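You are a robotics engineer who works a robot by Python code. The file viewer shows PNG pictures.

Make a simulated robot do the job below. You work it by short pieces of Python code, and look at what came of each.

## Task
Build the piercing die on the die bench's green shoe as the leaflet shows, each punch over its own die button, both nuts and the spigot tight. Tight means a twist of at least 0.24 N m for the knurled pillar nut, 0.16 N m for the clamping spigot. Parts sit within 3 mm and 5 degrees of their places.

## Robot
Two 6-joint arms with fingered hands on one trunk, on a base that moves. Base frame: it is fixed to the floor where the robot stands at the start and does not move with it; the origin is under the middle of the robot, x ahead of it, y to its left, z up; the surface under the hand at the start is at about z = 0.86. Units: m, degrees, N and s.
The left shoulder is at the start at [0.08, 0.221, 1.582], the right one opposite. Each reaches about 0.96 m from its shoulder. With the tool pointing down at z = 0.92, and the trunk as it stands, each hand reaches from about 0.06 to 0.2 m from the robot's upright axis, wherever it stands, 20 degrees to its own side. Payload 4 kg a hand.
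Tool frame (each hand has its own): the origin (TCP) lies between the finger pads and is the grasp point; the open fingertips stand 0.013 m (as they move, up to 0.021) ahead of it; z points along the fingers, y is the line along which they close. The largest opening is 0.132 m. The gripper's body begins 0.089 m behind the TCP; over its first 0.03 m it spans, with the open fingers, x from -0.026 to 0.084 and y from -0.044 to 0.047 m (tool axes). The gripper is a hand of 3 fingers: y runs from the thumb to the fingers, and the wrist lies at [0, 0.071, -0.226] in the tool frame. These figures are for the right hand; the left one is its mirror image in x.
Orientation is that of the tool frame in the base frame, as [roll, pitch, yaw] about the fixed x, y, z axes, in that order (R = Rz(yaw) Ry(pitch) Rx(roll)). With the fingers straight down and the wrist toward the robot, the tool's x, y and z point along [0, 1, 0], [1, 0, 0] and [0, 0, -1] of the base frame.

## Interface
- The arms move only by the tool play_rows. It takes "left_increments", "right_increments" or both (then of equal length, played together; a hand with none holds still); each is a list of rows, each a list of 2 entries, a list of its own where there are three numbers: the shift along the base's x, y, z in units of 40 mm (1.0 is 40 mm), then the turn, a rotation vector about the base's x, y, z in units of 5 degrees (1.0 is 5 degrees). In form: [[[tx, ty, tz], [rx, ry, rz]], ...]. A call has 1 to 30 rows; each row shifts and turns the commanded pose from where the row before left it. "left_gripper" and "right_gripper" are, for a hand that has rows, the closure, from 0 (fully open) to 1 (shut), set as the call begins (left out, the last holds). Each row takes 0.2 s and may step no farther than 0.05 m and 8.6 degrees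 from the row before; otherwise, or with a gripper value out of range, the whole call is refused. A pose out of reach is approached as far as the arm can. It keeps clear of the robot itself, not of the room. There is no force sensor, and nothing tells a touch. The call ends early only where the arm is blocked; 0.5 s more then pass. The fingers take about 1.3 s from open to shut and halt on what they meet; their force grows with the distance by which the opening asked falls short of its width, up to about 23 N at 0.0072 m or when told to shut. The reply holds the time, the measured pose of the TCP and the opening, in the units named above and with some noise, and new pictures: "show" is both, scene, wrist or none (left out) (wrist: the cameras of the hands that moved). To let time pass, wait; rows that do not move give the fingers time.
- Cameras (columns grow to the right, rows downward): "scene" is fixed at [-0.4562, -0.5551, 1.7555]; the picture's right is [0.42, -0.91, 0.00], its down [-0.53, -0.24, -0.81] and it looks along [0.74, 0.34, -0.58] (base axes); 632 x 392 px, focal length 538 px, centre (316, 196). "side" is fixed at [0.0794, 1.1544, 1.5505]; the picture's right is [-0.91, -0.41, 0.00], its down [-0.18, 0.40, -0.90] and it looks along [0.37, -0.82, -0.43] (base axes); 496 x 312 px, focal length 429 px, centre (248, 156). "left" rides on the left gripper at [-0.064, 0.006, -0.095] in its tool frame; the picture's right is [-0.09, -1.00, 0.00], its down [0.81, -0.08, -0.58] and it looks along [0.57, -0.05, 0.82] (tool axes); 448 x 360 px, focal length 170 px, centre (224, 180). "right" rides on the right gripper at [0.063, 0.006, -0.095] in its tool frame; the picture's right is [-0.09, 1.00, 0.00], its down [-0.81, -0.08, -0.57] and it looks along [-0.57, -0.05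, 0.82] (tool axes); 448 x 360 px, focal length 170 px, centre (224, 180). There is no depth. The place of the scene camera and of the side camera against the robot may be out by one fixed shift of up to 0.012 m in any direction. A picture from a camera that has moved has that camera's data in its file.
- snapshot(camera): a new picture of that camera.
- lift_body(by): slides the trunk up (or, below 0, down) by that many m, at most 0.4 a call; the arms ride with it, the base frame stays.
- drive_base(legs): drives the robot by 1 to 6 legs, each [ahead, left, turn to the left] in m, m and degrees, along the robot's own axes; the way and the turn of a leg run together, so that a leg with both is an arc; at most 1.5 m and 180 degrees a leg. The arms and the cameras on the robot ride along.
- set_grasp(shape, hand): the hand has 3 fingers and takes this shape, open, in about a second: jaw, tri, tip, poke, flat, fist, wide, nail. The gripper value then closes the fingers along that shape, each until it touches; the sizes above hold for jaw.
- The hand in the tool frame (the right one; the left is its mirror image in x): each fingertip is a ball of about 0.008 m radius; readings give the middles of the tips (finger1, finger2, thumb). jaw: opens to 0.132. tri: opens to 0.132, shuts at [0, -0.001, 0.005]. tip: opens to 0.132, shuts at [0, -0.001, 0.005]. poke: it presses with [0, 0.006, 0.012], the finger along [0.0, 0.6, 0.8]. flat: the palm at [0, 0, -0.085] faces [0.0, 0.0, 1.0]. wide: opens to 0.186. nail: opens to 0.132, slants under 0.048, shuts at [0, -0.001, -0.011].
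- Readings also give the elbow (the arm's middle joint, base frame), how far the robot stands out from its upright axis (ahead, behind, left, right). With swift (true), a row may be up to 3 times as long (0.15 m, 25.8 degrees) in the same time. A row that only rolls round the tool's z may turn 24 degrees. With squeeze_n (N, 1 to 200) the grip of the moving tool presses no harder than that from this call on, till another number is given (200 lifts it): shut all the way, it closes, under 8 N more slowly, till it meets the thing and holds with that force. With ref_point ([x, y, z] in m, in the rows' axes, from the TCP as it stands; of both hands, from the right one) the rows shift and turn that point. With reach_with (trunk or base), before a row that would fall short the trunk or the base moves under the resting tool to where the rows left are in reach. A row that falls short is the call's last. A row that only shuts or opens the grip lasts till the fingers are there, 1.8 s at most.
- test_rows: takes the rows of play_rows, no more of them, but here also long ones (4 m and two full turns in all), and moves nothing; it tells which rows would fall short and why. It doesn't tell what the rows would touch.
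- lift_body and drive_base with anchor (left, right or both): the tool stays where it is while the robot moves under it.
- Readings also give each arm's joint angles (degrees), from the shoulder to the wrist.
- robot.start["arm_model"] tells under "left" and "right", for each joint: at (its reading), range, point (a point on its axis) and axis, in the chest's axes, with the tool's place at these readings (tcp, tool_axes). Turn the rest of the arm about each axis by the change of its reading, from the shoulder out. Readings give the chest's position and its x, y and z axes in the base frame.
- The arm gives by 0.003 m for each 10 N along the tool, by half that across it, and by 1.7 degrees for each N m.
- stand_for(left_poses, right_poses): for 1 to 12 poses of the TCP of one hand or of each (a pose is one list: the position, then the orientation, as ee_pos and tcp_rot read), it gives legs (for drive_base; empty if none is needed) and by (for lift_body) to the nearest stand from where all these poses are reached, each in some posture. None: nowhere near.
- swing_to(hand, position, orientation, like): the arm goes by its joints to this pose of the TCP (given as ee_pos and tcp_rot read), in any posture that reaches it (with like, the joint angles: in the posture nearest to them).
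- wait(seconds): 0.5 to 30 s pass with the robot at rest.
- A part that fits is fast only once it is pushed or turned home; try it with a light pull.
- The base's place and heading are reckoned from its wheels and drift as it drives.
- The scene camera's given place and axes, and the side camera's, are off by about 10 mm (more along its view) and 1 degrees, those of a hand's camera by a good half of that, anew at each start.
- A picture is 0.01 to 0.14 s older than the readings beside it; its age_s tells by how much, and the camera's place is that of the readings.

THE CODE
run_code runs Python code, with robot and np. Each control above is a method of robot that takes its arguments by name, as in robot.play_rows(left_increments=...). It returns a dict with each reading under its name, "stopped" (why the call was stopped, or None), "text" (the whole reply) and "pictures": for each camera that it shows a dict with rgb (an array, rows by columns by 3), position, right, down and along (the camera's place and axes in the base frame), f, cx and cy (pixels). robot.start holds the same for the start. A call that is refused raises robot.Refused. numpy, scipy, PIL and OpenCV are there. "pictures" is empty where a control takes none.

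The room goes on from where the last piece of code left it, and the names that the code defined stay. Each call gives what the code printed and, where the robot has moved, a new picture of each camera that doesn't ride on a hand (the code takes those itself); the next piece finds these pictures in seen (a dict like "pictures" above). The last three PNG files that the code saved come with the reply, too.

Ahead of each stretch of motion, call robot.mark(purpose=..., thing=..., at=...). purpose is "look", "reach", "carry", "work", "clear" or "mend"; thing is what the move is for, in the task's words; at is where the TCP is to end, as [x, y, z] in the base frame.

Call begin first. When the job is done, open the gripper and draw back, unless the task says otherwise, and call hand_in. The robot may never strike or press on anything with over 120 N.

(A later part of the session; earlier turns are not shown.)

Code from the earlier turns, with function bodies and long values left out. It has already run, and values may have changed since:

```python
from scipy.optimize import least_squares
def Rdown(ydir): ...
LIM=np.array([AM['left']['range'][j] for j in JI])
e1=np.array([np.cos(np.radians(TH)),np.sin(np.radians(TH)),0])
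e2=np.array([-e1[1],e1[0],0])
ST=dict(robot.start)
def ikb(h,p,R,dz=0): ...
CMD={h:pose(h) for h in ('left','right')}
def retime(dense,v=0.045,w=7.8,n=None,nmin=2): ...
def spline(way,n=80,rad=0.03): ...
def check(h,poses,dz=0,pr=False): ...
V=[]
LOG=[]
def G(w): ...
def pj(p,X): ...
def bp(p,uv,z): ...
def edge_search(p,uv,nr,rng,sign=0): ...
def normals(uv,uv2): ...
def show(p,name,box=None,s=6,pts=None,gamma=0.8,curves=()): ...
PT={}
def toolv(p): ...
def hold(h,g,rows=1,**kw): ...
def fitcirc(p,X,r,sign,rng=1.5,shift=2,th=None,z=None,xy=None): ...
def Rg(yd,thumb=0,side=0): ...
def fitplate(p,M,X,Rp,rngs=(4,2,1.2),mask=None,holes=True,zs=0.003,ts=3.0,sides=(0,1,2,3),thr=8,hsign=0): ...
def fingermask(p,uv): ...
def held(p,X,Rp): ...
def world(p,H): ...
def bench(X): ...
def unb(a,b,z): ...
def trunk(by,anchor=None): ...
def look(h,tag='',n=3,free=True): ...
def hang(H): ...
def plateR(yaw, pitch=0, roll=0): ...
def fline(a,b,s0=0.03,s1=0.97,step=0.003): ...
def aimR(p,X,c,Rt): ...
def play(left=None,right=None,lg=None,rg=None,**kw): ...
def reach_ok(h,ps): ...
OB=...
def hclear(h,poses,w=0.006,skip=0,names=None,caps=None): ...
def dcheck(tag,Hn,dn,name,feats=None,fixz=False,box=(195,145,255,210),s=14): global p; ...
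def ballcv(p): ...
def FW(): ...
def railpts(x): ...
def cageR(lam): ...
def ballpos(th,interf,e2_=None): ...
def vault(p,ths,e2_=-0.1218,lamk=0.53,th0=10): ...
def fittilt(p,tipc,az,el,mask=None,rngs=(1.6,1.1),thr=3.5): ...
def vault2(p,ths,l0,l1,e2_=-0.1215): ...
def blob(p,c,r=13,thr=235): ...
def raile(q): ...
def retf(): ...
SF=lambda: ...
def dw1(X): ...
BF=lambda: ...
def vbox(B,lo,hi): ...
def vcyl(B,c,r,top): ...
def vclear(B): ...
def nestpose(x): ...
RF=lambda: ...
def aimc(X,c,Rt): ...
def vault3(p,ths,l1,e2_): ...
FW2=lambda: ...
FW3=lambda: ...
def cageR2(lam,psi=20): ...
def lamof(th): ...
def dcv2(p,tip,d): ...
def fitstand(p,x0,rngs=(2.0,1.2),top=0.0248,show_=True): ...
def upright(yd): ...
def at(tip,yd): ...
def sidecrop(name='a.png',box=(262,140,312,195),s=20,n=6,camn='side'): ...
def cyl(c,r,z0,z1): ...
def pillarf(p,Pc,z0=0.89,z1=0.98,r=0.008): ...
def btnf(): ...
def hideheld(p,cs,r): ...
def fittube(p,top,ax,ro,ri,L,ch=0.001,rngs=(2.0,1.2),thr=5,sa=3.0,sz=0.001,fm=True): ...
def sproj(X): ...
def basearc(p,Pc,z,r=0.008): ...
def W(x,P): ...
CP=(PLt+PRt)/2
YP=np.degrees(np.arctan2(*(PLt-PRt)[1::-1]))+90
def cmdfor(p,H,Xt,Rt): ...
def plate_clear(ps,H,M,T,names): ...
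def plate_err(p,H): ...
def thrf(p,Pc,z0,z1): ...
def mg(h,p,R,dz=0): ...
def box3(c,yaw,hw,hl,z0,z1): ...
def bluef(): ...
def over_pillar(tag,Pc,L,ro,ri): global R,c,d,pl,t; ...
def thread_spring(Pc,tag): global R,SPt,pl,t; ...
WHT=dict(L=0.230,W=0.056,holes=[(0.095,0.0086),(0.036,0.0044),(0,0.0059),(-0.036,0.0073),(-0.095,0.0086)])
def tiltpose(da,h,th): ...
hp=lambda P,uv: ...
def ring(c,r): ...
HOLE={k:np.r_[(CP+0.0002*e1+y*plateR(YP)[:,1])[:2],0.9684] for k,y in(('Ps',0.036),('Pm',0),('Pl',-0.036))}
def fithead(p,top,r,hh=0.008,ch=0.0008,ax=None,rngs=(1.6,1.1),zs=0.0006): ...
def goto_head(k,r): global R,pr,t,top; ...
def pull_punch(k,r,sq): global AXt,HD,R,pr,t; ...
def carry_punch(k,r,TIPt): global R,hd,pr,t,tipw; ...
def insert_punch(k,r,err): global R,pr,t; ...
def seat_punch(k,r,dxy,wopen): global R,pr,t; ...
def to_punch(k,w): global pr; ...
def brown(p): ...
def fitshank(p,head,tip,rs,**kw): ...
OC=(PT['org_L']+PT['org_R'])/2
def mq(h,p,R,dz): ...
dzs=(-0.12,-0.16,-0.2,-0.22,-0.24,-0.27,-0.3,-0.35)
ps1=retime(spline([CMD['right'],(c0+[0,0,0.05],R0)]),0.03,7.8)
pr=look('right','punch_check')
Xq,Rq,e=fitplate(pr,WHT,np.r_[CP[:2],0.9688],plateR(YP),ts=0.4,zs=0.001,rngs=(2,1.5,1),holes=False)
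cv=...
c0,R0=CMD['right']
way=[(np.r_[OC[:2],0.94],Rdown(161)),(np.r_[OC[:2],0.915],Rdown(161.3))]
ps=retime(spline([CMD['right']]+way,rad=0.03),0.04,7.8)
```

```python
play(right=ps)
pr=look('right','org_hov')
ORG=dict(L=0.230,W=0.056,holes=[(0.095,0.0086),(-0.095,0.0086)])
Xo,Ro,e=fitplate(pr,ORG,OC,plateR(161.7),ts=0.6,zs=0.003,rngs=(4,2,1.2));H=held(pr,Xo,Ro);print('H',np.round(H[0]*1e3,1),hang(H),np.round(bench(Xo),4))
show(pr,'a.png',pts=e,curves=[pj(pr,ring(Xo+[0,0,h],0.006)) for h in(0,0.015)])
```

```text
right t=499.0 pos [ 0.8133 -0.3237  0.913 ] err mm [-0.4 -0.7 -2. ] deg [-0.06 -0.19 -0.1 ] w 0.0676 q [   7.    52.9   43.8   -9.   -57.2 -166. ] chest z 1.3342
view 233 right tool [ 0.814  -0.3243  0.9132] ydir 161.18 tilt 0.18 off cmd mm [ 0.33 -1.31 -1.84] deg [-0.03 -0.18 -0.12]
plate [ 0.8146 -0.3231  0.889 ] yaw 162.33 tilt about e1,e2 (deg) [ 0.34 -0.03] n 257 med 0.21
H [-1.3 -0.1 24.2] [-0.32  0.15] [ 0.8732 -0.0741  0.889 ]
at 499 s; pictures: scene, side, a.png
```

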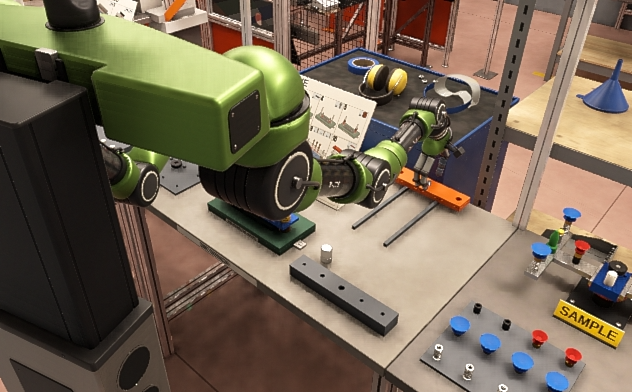

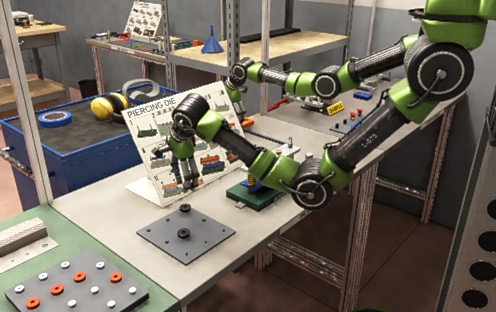

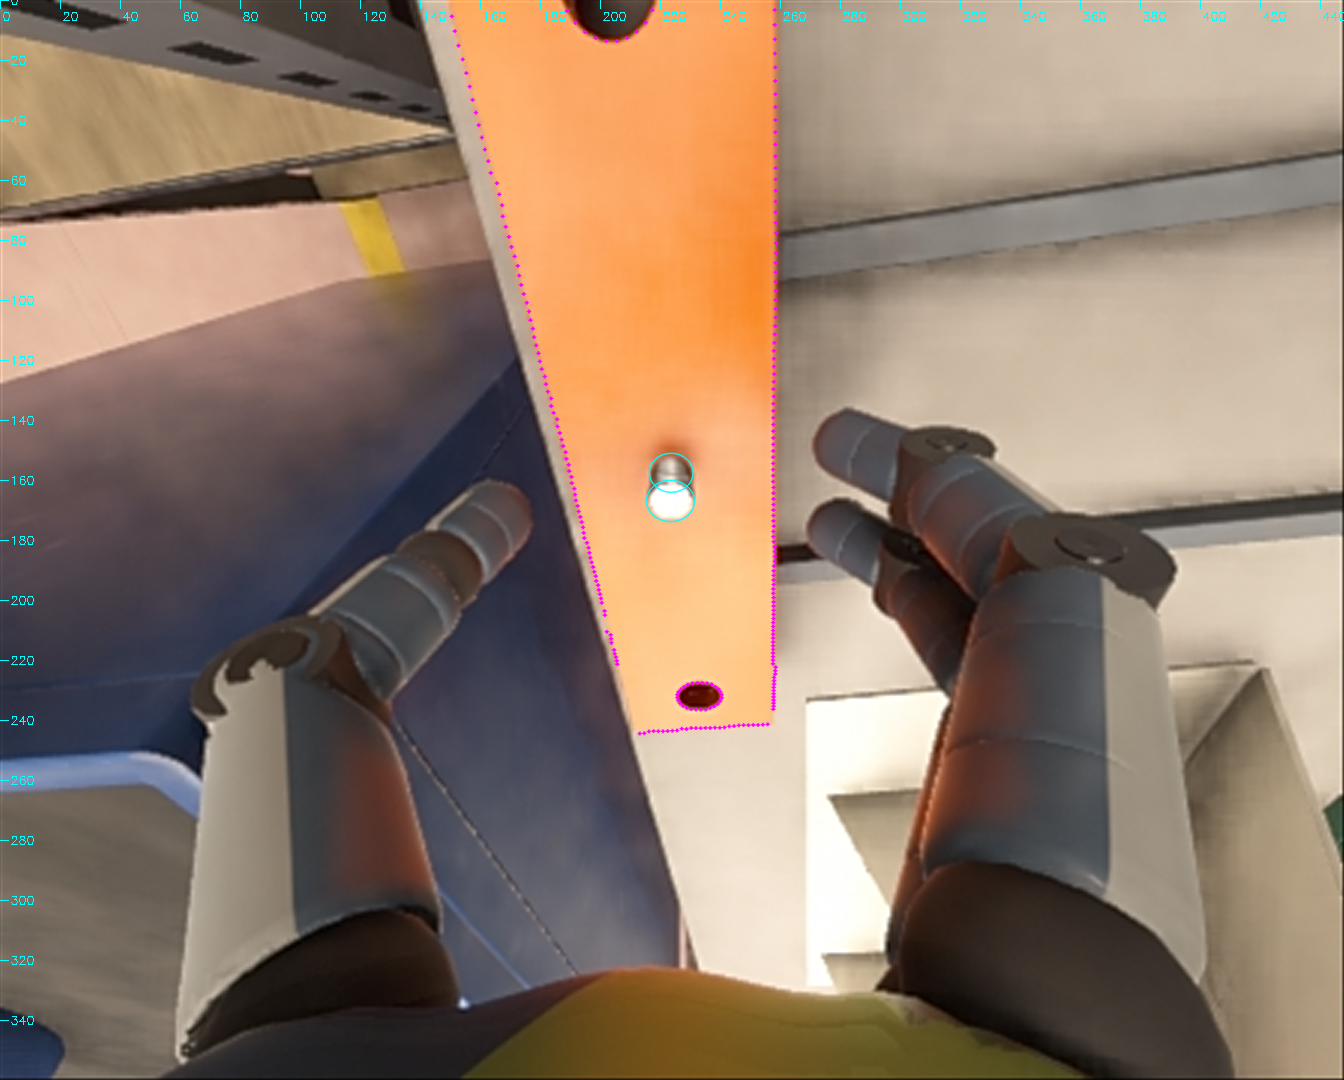

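```python
yo=np.degrees(np.arctan2(Ro[1,1],Ro[0,1]))+90
g=aimR(pr,Xo-[0,0,0.0108],[0,-0.0002,0.0045],Rg(yo,0.8));c0=CMD['right'][0]
ps=[(g[0]+[0,0,0.018],g[1]),(g[0]+[0,0,0.006],g[1]),g,g];assert reach_ok('right',ps);play(right=ps)
pr=look('right','org_pre',n=2)
Xo,Ro,e=fitplate(pr,ORG,Xo,Ro,ts=0.7,zs=0.002,rngs=(3,1.5,1));H=held(pr,Xo,Ro);print('H',np.round(H[0]*1e3,1),hang(H))
assert -0.0085<H[0][2]<-0.004 and abs(H[0][0])<0.002 and abs(H[0][1])<0.0025
robot.mark(purpose='carry',thing='orange top plate',at=[float(CP[0]),float(CP[1]),0.985])
hold('right',1.0,squeeze_n=20)
assert ST['right_grip_width']>0.047
c0,R0=CMD['right']
play(right=[(c0+[0,0,z],R0) for z in(0.004,0.012,0.024)])
pr=look('right','org_lift',n=2)
Xo,Ro,e=fitplate(pr,ORG,*world(pr,H),ts=3,zs=0.004,rngs=(4,2,1));H=held(pr,Xo,Ro);print('H',np.round(H[0]*1e3,1),hang(H),ST['right_fingertips'])
show(pr,'a.png',(120,0,330,300),3,pts=e)
```

```text
right t=500.6 pos [ 0.8125 -0.3235  0.8833] err mm [-1.6 -1.8 -1.2] deg [-0.12 -0.47 -0.26] w 0.0676 q [   7.    54.2   36.6   -8.6  -51.9 -166.2] chest z 1.3356
view 234 right tool [ 0.8134 -0.3232  0.8836] ydir 162.14 tilt 0.50 off cmd mm [-0.7  -1.52 -0.91] deg [-0.07 -0.49 -0.32]
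plate [ 0.8134 -0.3246  0.8896] yaw 162.28 tilt about e1,e2 (deg) [ 0.41 -0.07] n 232 med 0.18
H [ 1.3 -0.4 -6. ] [-0.35 -0.55]
right t=501.9 pos [ 0.8137 -0.3231  0.8826] err mm [-0.4 -1.4 -1.9] deg [-0.09 -0.37 -0.26] w 0.0515 q [   7.    54.2   36.5   -8.6  -51.8 -166.2] chest z 1.3356
right t=503.3 pos [ 0.8136 -0.3235  0.9105] err mm [-0.5 -1.8  2. ] deg [ 0.01 -0.72 -0.16] w 0.0247 q [   7.    53.7   41.9   -8.1  -56.4 -167.1] chest z 1.3357
view 235 right tool [ 0.8137 -0.3226  0.9105] ydir 162.21 tilt 0.39 off cmd mm [-0.39 -0.84  1.96] deg [-0.06 -0.62 -0.25]
plate [ 0.8083 -0.3374  0.9188] yaw 164.14 tilt about e1,e2 (deg) [ 1.97 -0.22] n 7 med 0.09
H [15.8  0.7 -8.4] [-1.84 -0.62] [[0.0127, 0.011, 0.0005], [-0.0118, 0.011, 0.0015], [-0.0007, -0.0087, -0.0034]]
at 504 s; pictures: scene, side, a.png
```

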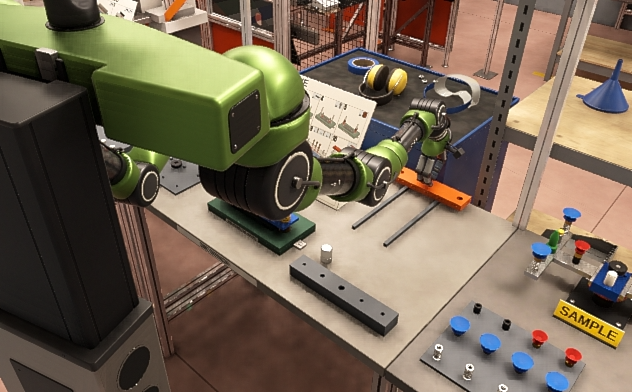

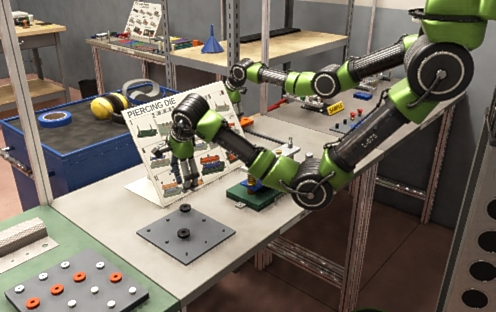

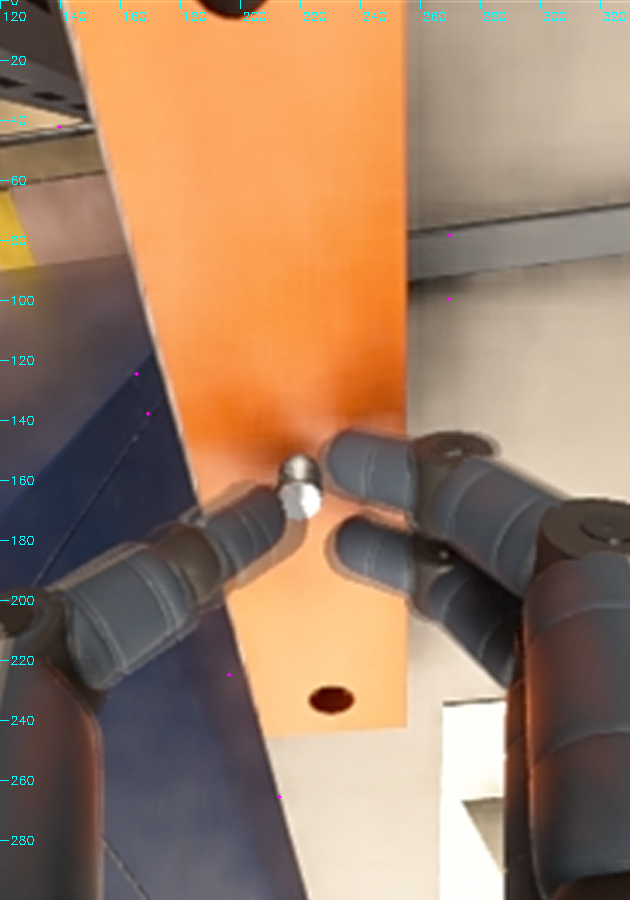

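```python
pr=look('right','org_after',n=2,free=False)
print(ST['right_fingertips'],ST['right_grip_width'],[(l['time'],l['right_grip_width'],l['right_fingertips'],l['right_ee_pos']) for l in LOG[-4:]])
Xo,Ro,e=fitplate(pr,ORG,np.r_[OC[:2]+0.003*e1[:2],0.8893],plateR(162.3),ts=0.6,zs=0.002,rngs=(6,3,1.5,1));print(np.round(bench(Xo),4))
show(pr,'a.png',pts=e)
q=V[163];cv=[]
for h in(0,0.008,0.016,0.018):cv.append(pj(q,np.array([PT['orgNL'],PT['orgNR']])-[0,0,h]))
show(q,'b.png',(0,60,140,210),7,curves=cv,gamma=0.6)
```

```text
view 236 right tool [ 0.8136 -0.3231  0.9088] ydir 162.20 tilt 0.36 off cmd mm [-0.54 -1.39  0.31] deg [-0.05 -0.66 -0.26]
[[0.0127, 0.011, 0.0005], [-0.0118, 0.011, 0.0015], [-0.0007, -0.0087, -0.0034]] 0.0247 [(499.0, 0.0676, [[0.0117, 0.0422, 0.0051], [-0.0122, 0.0421, 0.0062], [-0.0001, -0.0426, 0.0039]], [0.8133, -0.3237, 0.913]), (500.6, 0.0676, [[0.0117, 0.0422, 0.0051], [-0.0122, 0.0421, 0.0062], [-0.0001, -0.0426, 0.0039]], [0.8125, -0.3235, 0.8833]), (501.9, 0.0515, [[0.0112, 0.0338, 0.0053], [-0.0117, 0.0345, 0.0052], [0.0006, -0.0337, 0.0035]], [0.8137, -0.3231, 0.8826]), (503.3, 0.0247, [[0.0127, 0.011, 0.0005], [-0.0118, 0.011, 0.0015], [-0.0007, -0.0087, -0.0034]], [0.8136, -0.3235, 0.9105])]
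plate [ 0.8157 -0.3282  0.8925] yaw 163.37 tilt about e1,e2 (deg) [ 0.27 -0.33] n 204 med 0.14
[ 0.8758 -0.0787  0.8925]
at 505 s; pictures: a.png, b.png
```

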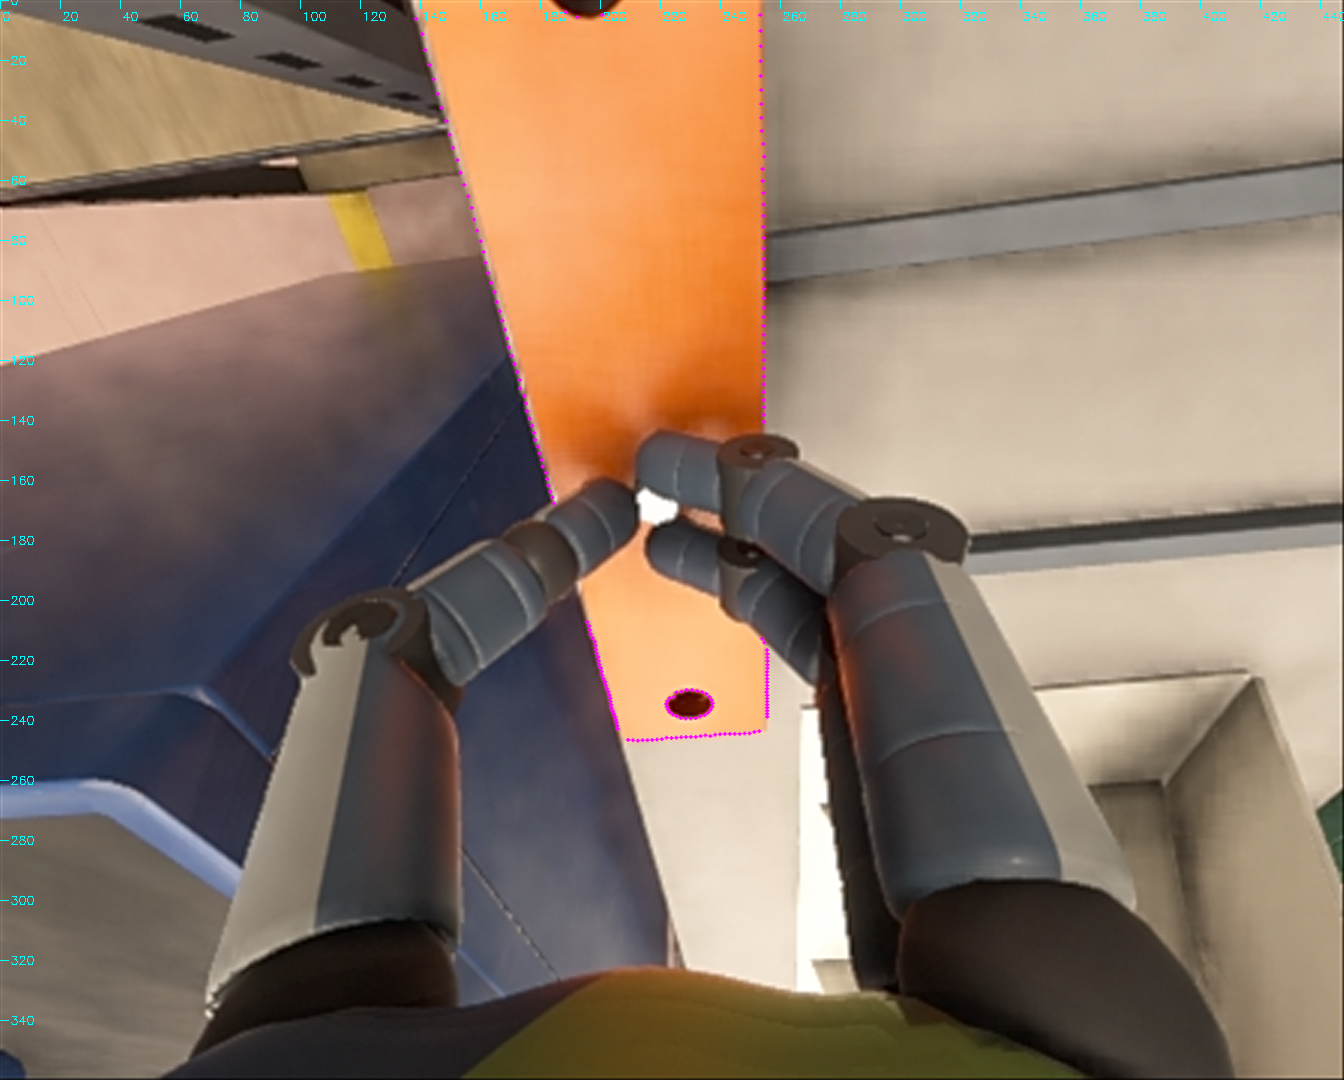

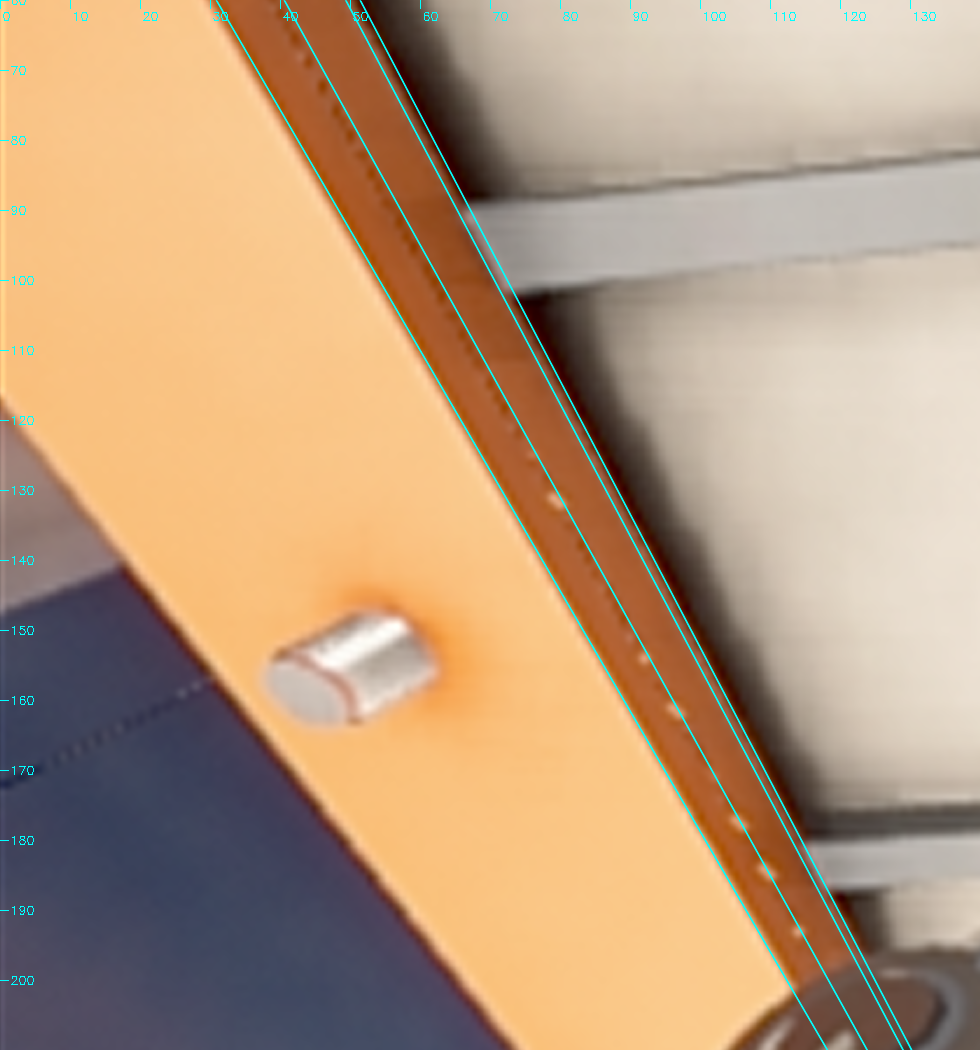

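```python
robot.mark(purpose='mend',thing='orange top plate',at=[float(Xo[0]),float(Xo[1]),0.875])
c0,R0=CMD['right']
q=(np.r_[c0[:2]+0.002*e1[:2]-0.001*e2[:2],c0[2]],Rg(163,0.8));assert reach_ok('right',[q])
play(right=[q]*4,rg=G(0.068),squeeze_n=200)
pr=look('right','org_re')
Xo,Ro,e=fitplate(pr,ORG,np.r_[Xo[:2],0.8893],plateR(163.3),ts=0.6,zs=0.002,rngs=(5,3,1.5,1));H=held(pr,Xo,Ro);print('H',np.round(H[0]*1e3,1),hang(H),np.round(bench(Xo),4))
show(pr,'a.png',(110,0,330,280),4,pts=e)
q=V[233];print([np.round(bench(bp(q,uv,0.8605)),4) for uv in((152,46),(176,133),(226,302))])
```

```text
right t=505.6 pos [ 0.8144 -0.3251  0.9076] err mm [-1.3 -1.9 -0.9] deg [-0.18 -0.26 -0.3 ] w 0.0673 q [   7.1   54.2   40.6   -7.7  -55.7 -167.7] chest z 1.3356
view 237 right tool [ 0.8152 -0.3242  0.9069] ydir 162.65 tilt 0.54 off cmd mm [-0.56 -0.96 -1.66] deg [-0.14 -0.24 -0.35]
plate [ 0.8158 -0.3289  0.8921] yaw 163.23 tilt about e1,e2 (deg) [-0.11 -0.23] n 255 med 0.13
H [ 4.3 -2.1 14.8] [ 0.05 -0.76] [ 0.876  -0.0794  0.8921]
[array([ 0.9147, -0.1538,  0.8605]), array([ 0.9159, -0.0899,  0.8605]), array([0.9161, 0.3002, 0.8605])]
at 506 s; pictures: scene, side, a.png
```

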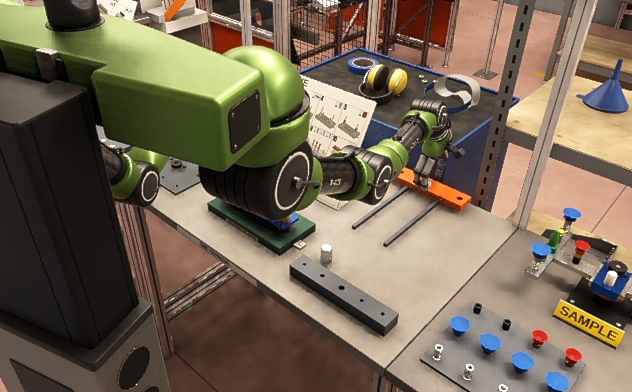

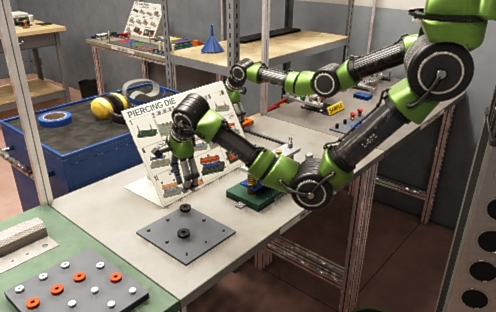

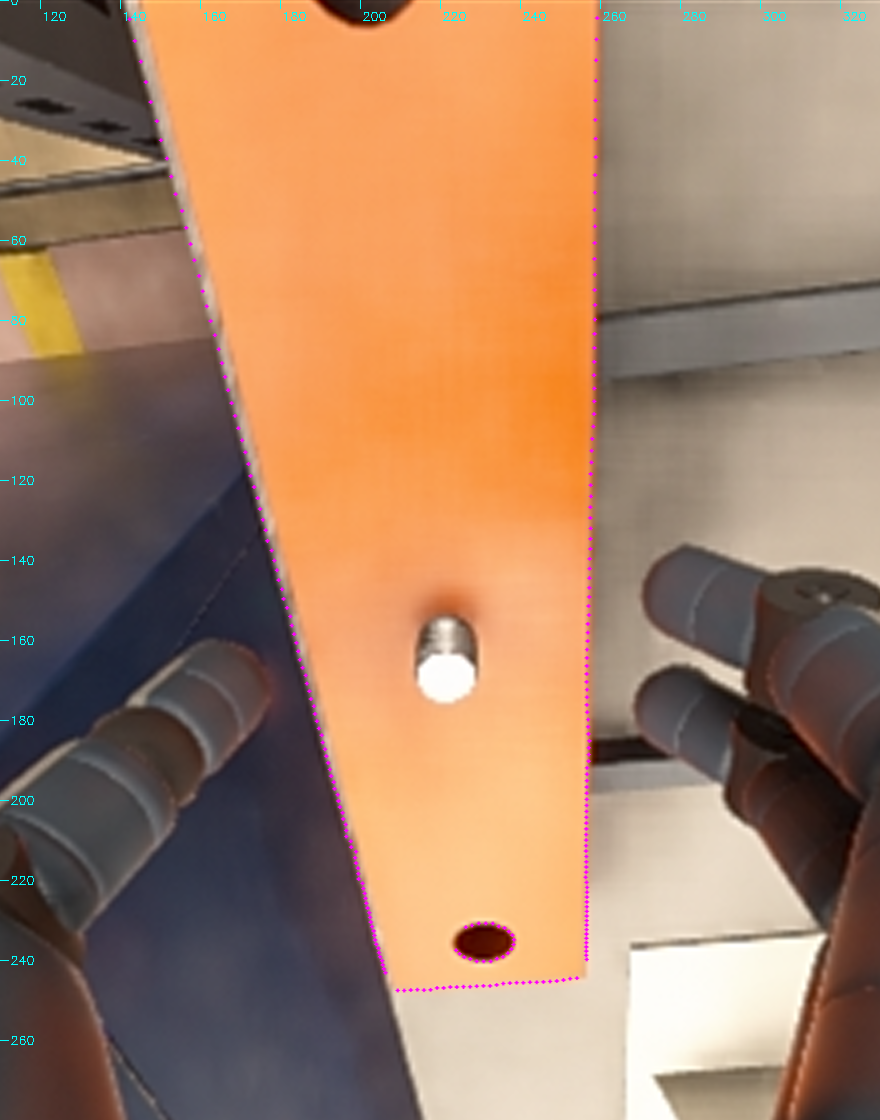

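```python
for W_ in(0.056,0.057,0.058,0.059):
    M=dict(L=0.230,W=W_,holes=[(0.095,0.0086),(-0.095,0.0086)]);print(W_)
    fitplate(V[233],M,OC,plateR(162.3),ts=0.6,zs=0.003,rngs=(4,2,1.2))
    fitplate(V[234],M,OC,plateR(162.3),ts=0.6,zs=0.003,rngs=(4,2,1.2))
    fitplate(pr,M,np.r_[unb(0.876,-0.077,0)[:2],0.889],plateR(163.3),ts=0.6,zs=0.003,rngs=(5,3,1.5,1))
for q,X0 in((V[233],OC),(pr,unb(0.876,-0.077,0.8895))):
    for y in(0.095,-0.095):
        try:
            X,rr,rms,e=fitcirc(q,X0+y*plateR(162.6)[:,1],0.0086,0,shift=5);print(q['i'],y,np.round(bench(X),4),round(rr,4),round(rms,2),len(e))
        except Exception as ex:print(ex)
```

```text
0.056
plate [ 0.8146 -0.3231  0.889 ] yaw 162.34 tilt about e1,e2 (deg) [ 0.33 -0.02] n 257 med 0.21
plate [ 0.8134 -0.3246  0.8896] yaw 162.28 tilt about e1,e2 (deg) [ 0.42 -0.11] n 237 med 0.19
plate [ 0.8158 -0.3289  0.8921] yaw 163.22 tilt about e1,e2 (deg) [-0.12 -0.26] n 255 med 0.13
0.057
plate [ 0.8147 -0.3237  0.8875] yaw 162.16 tilt about e1,e2 (deg) [ 1.38 -0.33] n 258 med 0.24
plate [ 0.8152 -0.3215  0.8908] yaw 162.68 tilt about e1,e2 (deg) [-1.21 -0.08] n 255 med 0.16
plate [ 0.8169 -0.3254  0.8899] yaw 163.22 tilt about e1,e2 (deg) [-0.24 -0.62] n 266 med 0.13
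0.058
plate [ 0.815  -0.3241  0.8868] yaw 162.06 tilt about e1,e2 (deg) [ 1.81 -0.53] n 234 med 0.21
plate [ 0.8162 -0.3186  0.8891] yaw 162.68 tilt about e1,e2 (deg) [-1.21  0.02] n 261 med 0.17
plate [ 0.8177 -0.3233  0.8879] yaw 163.24 tilt about e1,e2 (deg) [-0.08 -0.47] n 269 med 0.13
0.059
plate [ 0.8152 -0.3245  0.8857] yaw 161.96 tilt about e1,e2 (deg) [ 2.49 -0.61] n 223 med 0.21
plate [ 0.8173 -0.3156  0.8875] yaw 162.69 tilt about e1,e2 (deg) [-1.2 -0. ] n 264 med 0.16
plate [ 0.8187 -0.3206  0.8859] yaw 163.25 tilt about e1,e2 (deg) [-0.03 -0.49] n 271 med 0.12
233 0.095 [0.8746 0.0214 0.8895] 0.0083 0.11 48
233 -0.095 [ 0.8716 -0.1693  0.8895] 0.0089 0.09 16
237 0.095 [0.8754 0.0194 0.8895] 0.0083 0.06 48
237 -0.095 [ 0.8752 -0.1702  0.8895] 0.0086 0.08 9
at 506 s; pictures: none, as the robot has not moved
```

```python
ORG=dict(L=0.230,W=0.0572,holes=[(0.095,0.0085),(-0.095,0.0086)])
Xo=unb(0.8756,-0.0754,0.8895);yo=163.25
g=aimR(pr,Xo-[0,0,0.0190],[0,-0.0002,0.0045],Rg(yo,0.8));c0=CMD['right'][0];print(g[0])
ps=[(g[0]+[0,0,0.022],g[1]),(g[0]+[0,0,0.010],g[1]),(g[0]+[0,0,0.003],g[1]),g,g];assert reach_ok('right',ps);play(right=ps,rg=G(0.064))
pr=look('right','org_deep',n=3)
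Xo,Ro,e=fitplate(pr,ORG,Xo,plateR(yo),ts=0.5,zs=0.001,rngs=(3,1.5,1));H=held(pr,Xo,Ro);print('H',np.round(H[0]*1e3,1),hang(H),ST['right_fingertips'])
show(pr,'a.png',(110,0,330,300),4,pts=e,curves=[pj(pr,ring(Xo+[0,0,h],0.006)) for h in(0,0.014)])
```

```text
[ 0.817  -0.324   0.8767]
right t=506.7 pos [ 0.8176 -0.3263  0.8761] err mm [ 0.6 -2.3 -0.6] deg [ 0.4  -0.19 -0.2 ] w 0.0638 q [   7.4   57.1   29.6   -7.4  -48.  -167.6] chest z 1.3356
view 238 right tool [ 0.8181 -0.3259  0.8763] ydir 163.33 tilt 1.09 off cmd mm [ 1.16 -1.85 -0.33] deg [ 0.34 -0.18 -0.28]
plate [ 0.8175 -0.3218  0.8889] yaw 163.22 tilt about e1,e2 (deg) [ 0.1  -0.07] n 236 med 0.12
H [ -3.8   2.  -12.5] [ 0.34 -1.06] [[0.0122, 0.0397, 0.0044], [-0.0119, 0.04, 0.0054], [-0.0003, -0.041, 0.0044]]
at 507 s; pictures: scene, side, a.png
```

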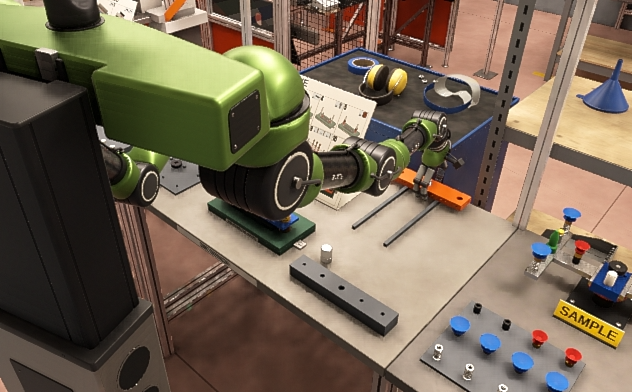

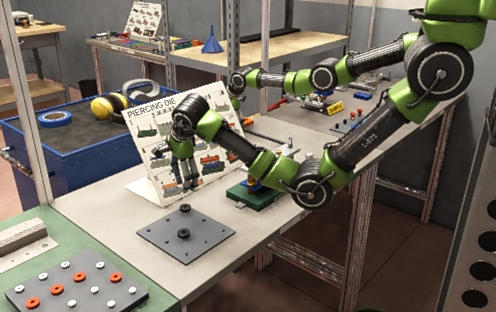

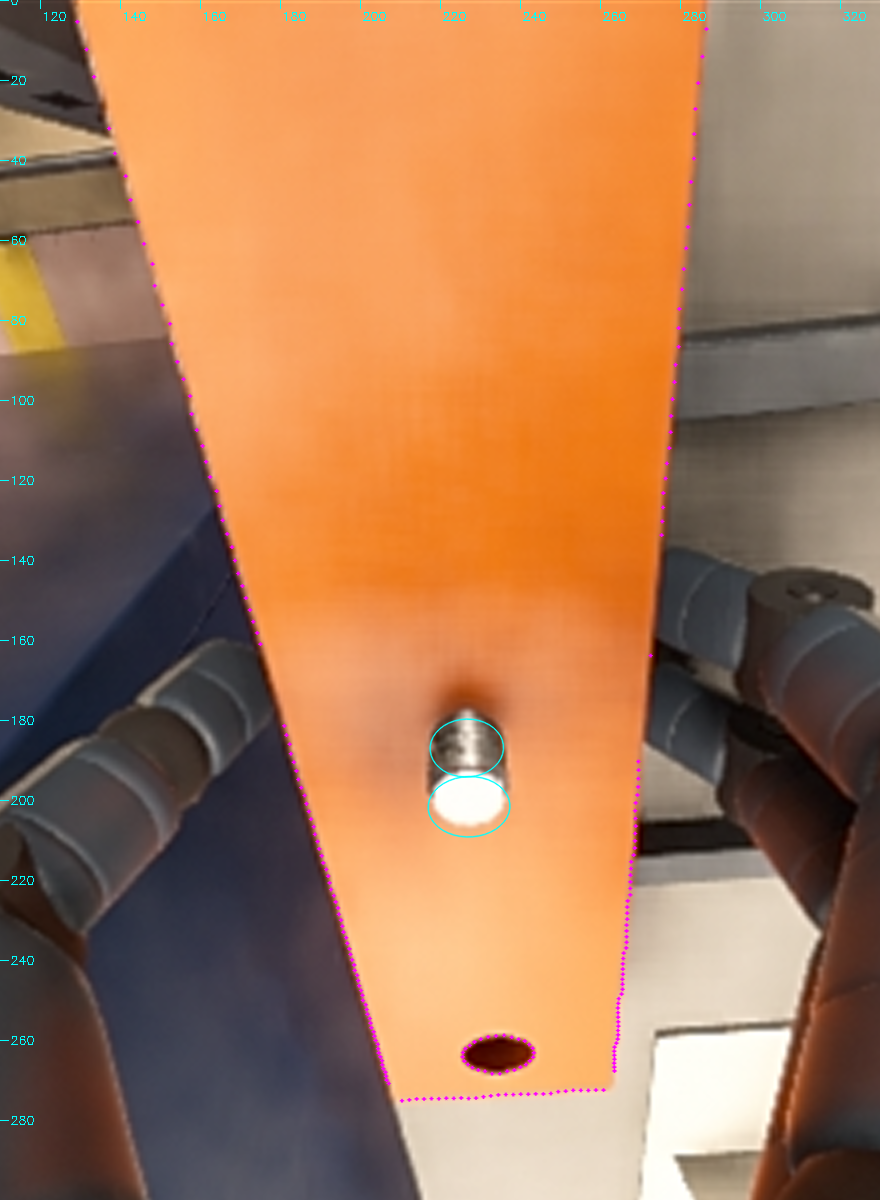

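```python
def line_e2(p,e2_,z,e1r=(0.70,0.83),rng=4):
    P,T=fline(unb(e1r[0],e2_,z),unb(e1r[1],e2_,z));uv=pj(p,P);nr=normals(uv,pj(p,P+1e-4*T));e,m,ok=edge_search(p,uv,nr,rng);ok&=(m>8)&~fingermask(p,uv)
    return np.median([bench(bp(p,x,z))[1] for x in e[ok]]) if ok.sum()>3 else np.nan
for i in(233,234,237,238):
    q=V[i];print(i,[round(line_e2(q,a,0.8725),4) for a in(-0.1254,-0.1158,-0.0255,-0.016)])
def studc(p,X0):
    P,T=basearc(p,X0,X0[2],0.006);uv=pj(p,P);nr=normals(uv,pj(p,P+1e-4*T));e,m,ok=edge_search(p,uv,nr,3)
    s=least_squares(lambda y:np.sum((pj(p,P[ok]+np.r_[y,0])-e[ok])*nr[ok],1),np.zeros(2),loss='cauchy',f_scale=0.4,x_scale=1e-3);return X0+np.r_[s.x,0]
for i in(233,234,237,238):
    q=V[i];X0=unb(0.8735 if i<236 else 0.8756,-0.0745,0.8890);print(i,np.round(bench(studc(q,X0)),4),np.round(bench(fitcirc(q,X0+0.095*plateR(162.3 if i<236 else 163.2)[:,1],0.0083,0,shift=4)[0]),4),np.round(bench(toolv(q)[0]),4))
```

```text
233 [np.float64(-0.125), np.float64(-0.1157), nan, nan]
234 [np.float64(-0.1267), np.float64(-0.1163), np.float64(-0.0265), np.float64(-0.0168)]
237 [np.float64(-0.1254), np.float64(-0.1163), nan, nan]
238 [np.float64(-0.1269), np.float64(-0.1161), np.float64(-0.0255), np.float64(-0.0155)]
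233 [ 0.8734 -0.0723  0.889 ] [0.8746 0.0221 0.889 ] [ 0.8729 -0.0754  0.9132]
234 [ 0.8728 -0.0726  0.889 ] [0.8741 0.0218 0.889 ] [ 0.8721 -0.0746  0.8836]
237 [ 0.8751 -0.0735  0.889 ] [0.8754 0.02   0.889 ] [ 0.8741 -0.075   0.9069]
238 [ 0.8756 -0.0733  0.889 ] [0.8755 0.0231 0.889 ] [ 0.8774 -0.0758  0.8763]
at 507 s; pictures: none, as the robot has not moved
```

```python
c0,R0=CMD['right']
q=(c0+0.0016*e2-0.0016*e1-[0,0,0.0018],R0);play(right=[q,q])
robot.mark(purpose='carry',thing='orange top plate',at=[float(CP[0]),float(CP[1]),0.985])
hold('right',G(0.048),squeeze_n=200)
pr=look('right','org_cradle',n=3,free=False)
Xo,Ro,e=fitplate(pr,ORG,np.r_[unb(0.8756,-0.074,0)[:2],0.889],plateR(yo),ts=3,zs=0.002,rngs=(5,3,1.5,1));H=held(pr,Xo,Ro);print('H',np.round(H[0]*1e3,1),hang(H),ST['right_fingertips'])
show(pr,'a.png',(110,0,330,300),4,pts=e,curves=[pj(pr,ring(Xo+[0,0,h],0.006)) for h in(0,0.014)])
```

```text
right t=507.3 pos [ 0.8161 -0.324   0.8743] err mm [ 0.2 -2.  -0.6] deg [ 0.37 -0.28 -0.2 ] w 0.0638 q [   7.2   56.1   31.3   -7.5  -48.7 -167.5] chest z 1.3356
right t=508.4 pos [ 0.8166 -0.3237  0.8743] err mm [ 0.7 -1.7 -0.6] deg [ 0.37 -0.28 -0.2 ] w 0.0507 q [   7.2   56.2   31.1   -7.5  -48.5 -167.4] chest z 1.3349
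view 239 right tool [ 0.8175 -0.323   0.8742] ydir 163.36 tilt 1.01 off cmd mm [ 1.56 -1.02 -0.68] deg [ 0.33 -0.27 -0.25]
plate [ 0.8203 -0.3223  0.8889] yaw 163.15 tilt about e1,e2 (deg) [0.42 0.07] n 226 med 0.13
H [ -1.7  -2.3 -14.7] [ 0.04 -0.83] [[0.0115, 0.0308, 0.005], [-0.0117, 0.0305, 0.0054], [0.0004, -0.0354, 0.0049]]
at 508 s; pictures: scene, side, a.png
```

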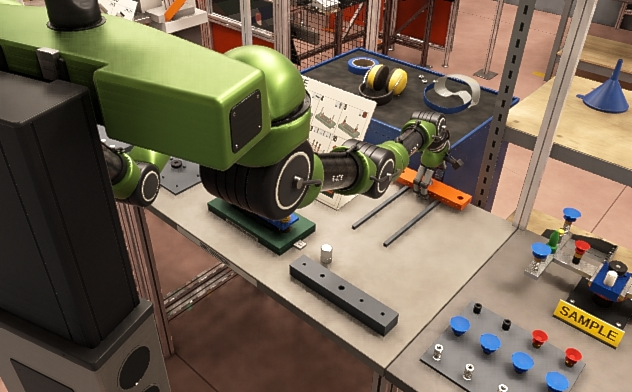

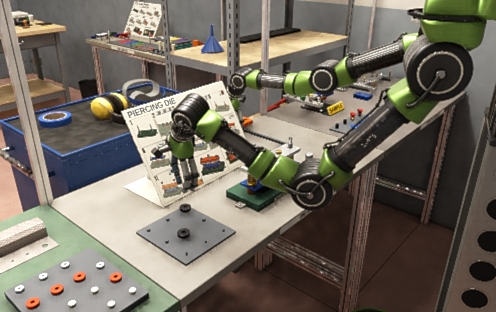

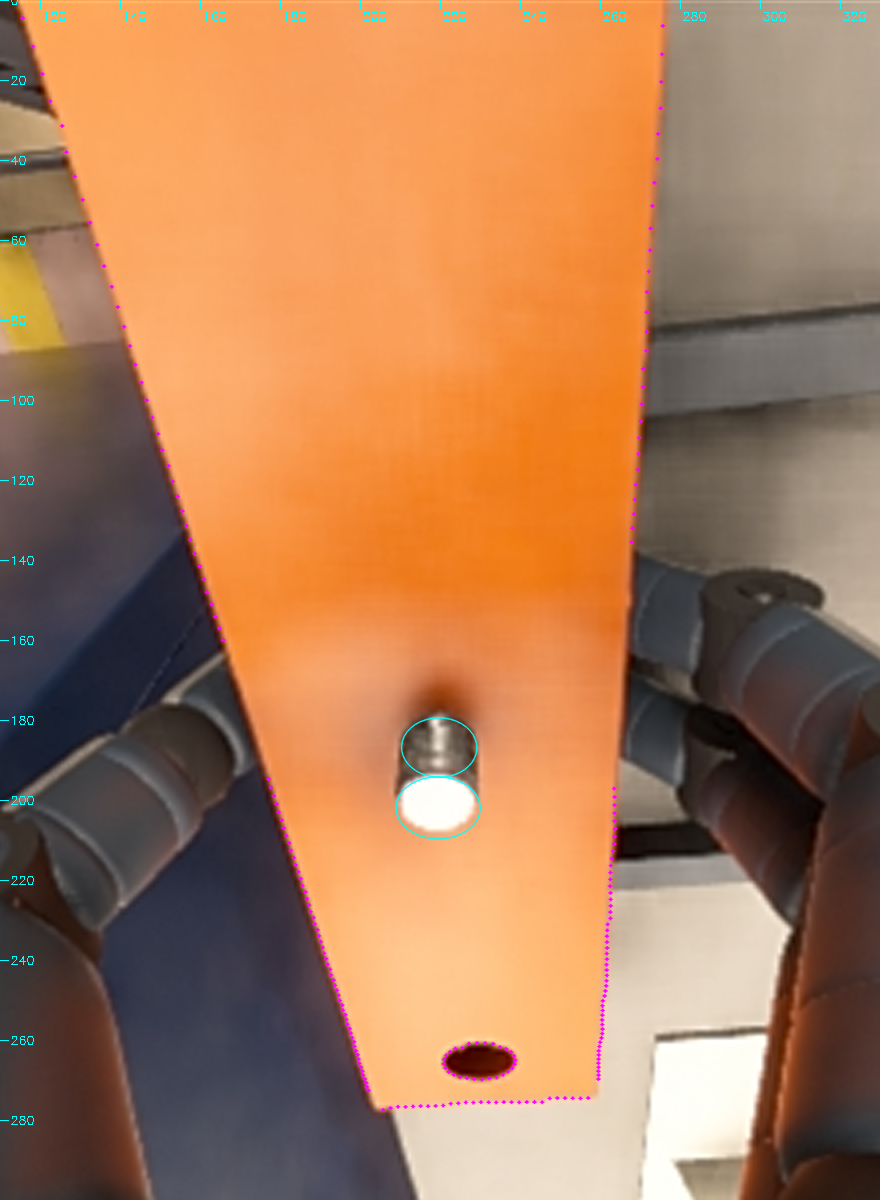

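```python
c0,R0=CMD['right']
ps=[(c0+[0,0,z]-e1*b,R0) for z,b in((0.002,0),(0.005,0.001),(0.009,0.005),(0.013,0.015),(0.016,0.03))]
play(right=ps)
pr=look('right','org_lift2',n=2,free=False)
Xo,Ro,e=fitplate(pr,ORG,*world(pr,H),ts=3,zs=0.003,rngs=(6,3,1.5,1));H=held(pr,Xo,Ro);print('H',np.round(H[0]*1e3,1),hang(H),ST['right_fingertips'])
show(pr,'a.png',(110,0,330,300),4,pts=e,curves=[pj(pr,ring(Xo+[0,0,h],0.006)) for h in(0,0.014)])
```

```text
right t=510.7 pos [ 0.7856 -0.3164  0.8898] err mm [-1.6 -3.  -1.1] deg [ 0.4  -0.19 -0.2 ] w 0.0503 q [   6.9   46.3   52.6   -6.7  -60.2 -168.8] chest z 1.3354
view 240 right tool [ 0.7857 -0.3157  0.8896] ydir 163.33 tilt 1.11 off cmd mm [-1.45 -2.36 -1.28] deg [ 0.35 -0.16 -0.28]
plate [ 0.7876 -0.3141  0.9033] yaw 163.13 tilt about e1,e2 (deg) [ 1.12 -0.09] n 227 med 0.13
H [ -2.2  -1.  -13.7] [-0.67 -1.11] [[0.0119, 0.0327, 0.0044], [-0.0121, 0.0325, 0.0048], [0.0004, -0.0354, 0.0049]]
at 511 s; pictures: scene, side, a.png
```

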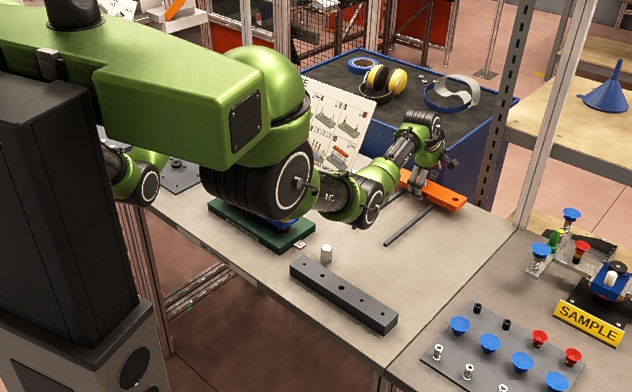

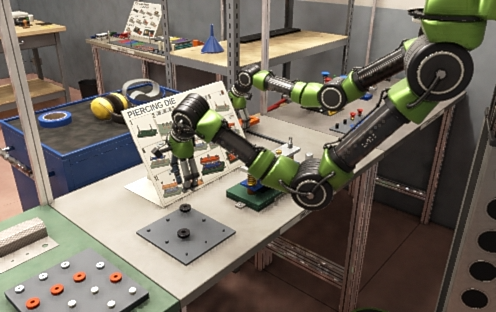

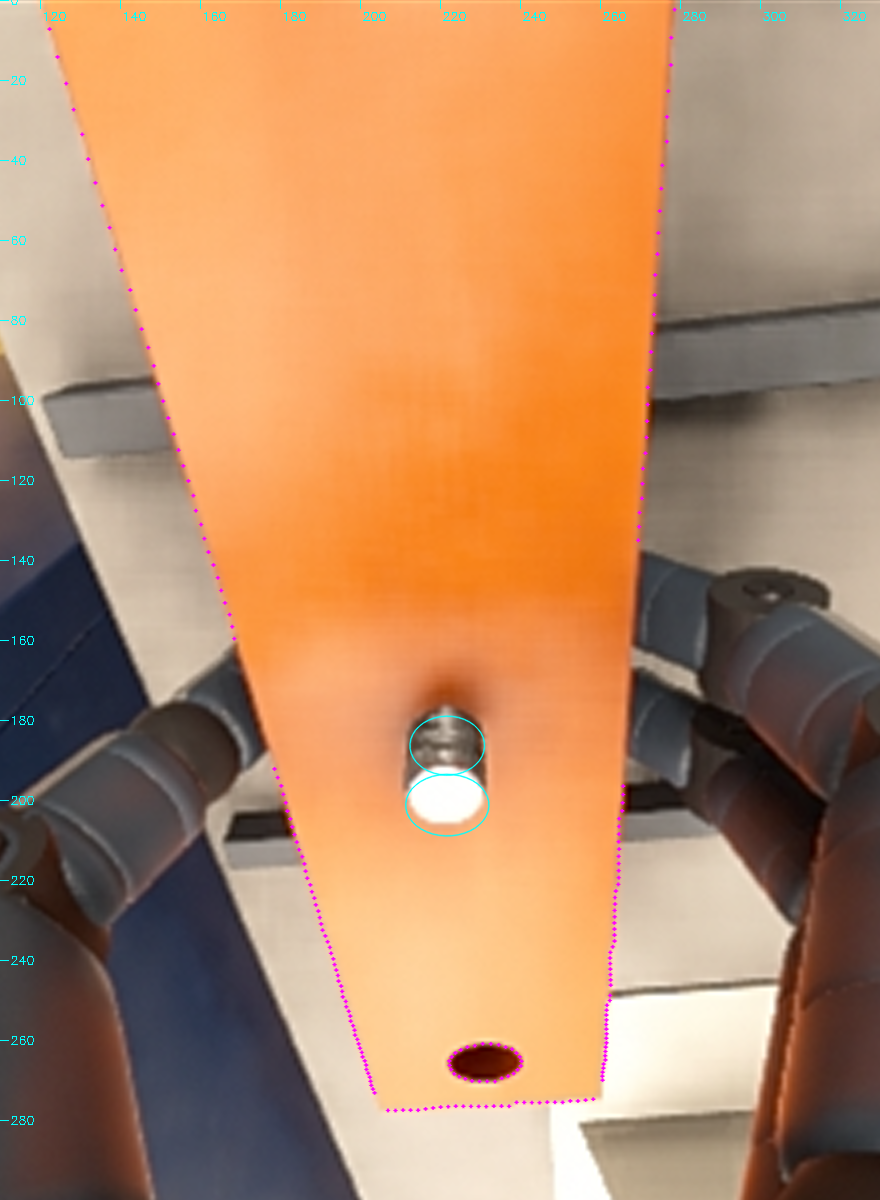

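```python
c0,R0=CMD['right']
ps=retime(spline([CMD['right'],(unb(0.68,-0.075,0.905),Rg(162.5,0.8))]),0.03,7.8)
assert reach_ok('right',ps);play(right=ps)
pr=look('right','org_mid',n=2)
Xo,Ro,e=fitplate(pr,ORG,*world(pr,H),ts=3,zs=0.003,rngs=(6,3,1.5,1));H=held(pr,Xo,Ro);print('H',np.round(H[0]*1e3,1),hang(H),ST['right_fingertips'])
show(pr,'a.png',(110,0,330,300),4,pts=e,curves=[pj(pr,ring(Xo+[0,0,h],0.006)) for h in(0,0.014)])
hv=cmdfor(pr,H,np.r_[CP[:2],1.0062+0.016+0.011],plateR(YP))
c0,R0=CMD['right']
way=[(unb(0.635,-0.07,0.95),R0),(unb(0.575,-0.02,1.015),hv[1]),(unb(0.525,0.09,1.032),hv[1]),(unb(0.48,0.165,1.03),hv[1]),hv]
ps=retime(spline([CMD['right']]+way,rad=0.05),0.03,7.8)
print(len(ps),hv[0],reach_ok('right',ps+[(hv[0]-[0,0,0.04],hv[1])]),check('right',ps),plate_clear(ps,H,ORG,0.016,['leaf','PL','PR']),hclear('right',ps,w=0.05,names=['PL','PR','leaf','white']))
```

```text
right t=512.8 pos [ 0.6271 -0.2699  0.9043] err mm [-2.3 -1.7 -0.7] deg [ 0.2  -0.38 -0.1 ] w 0.0506 q [   3.3   19.9  100.    -9.   -81.2 -167.4] chest z 1.3357
view 241 right tool [ 0.6279 -0.2691  0.9042] ydir 162.37 tilt 0.60 off cmd mm [-1.49 -0.95 -0.81] deg [ 0.13 -0.3  -0.14]
plate [ 0.6295 -0.2675  0.9181] yaw 162.35 tilt about e1,e2 (deg) [ 1.39 -0.36] n 223 med 0.13
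H [ -2.   -0.9 -13.9] [-1.18 -0.9 ] [[0.0119, 0.0327, 0.0044], [-0.0121, 0.0325, 0.0048], [0.0004, -0.0354, 0.0049]]
15 [0.4965 0.0371 1.0201] True 3.8963367949498746 {'leaf': 18.1, 'PL': 20.8, 'PR': 21.5} {'PR': (np.float64(17.0), 0)}
at 513 s; pictures: scene, side, a.png
```

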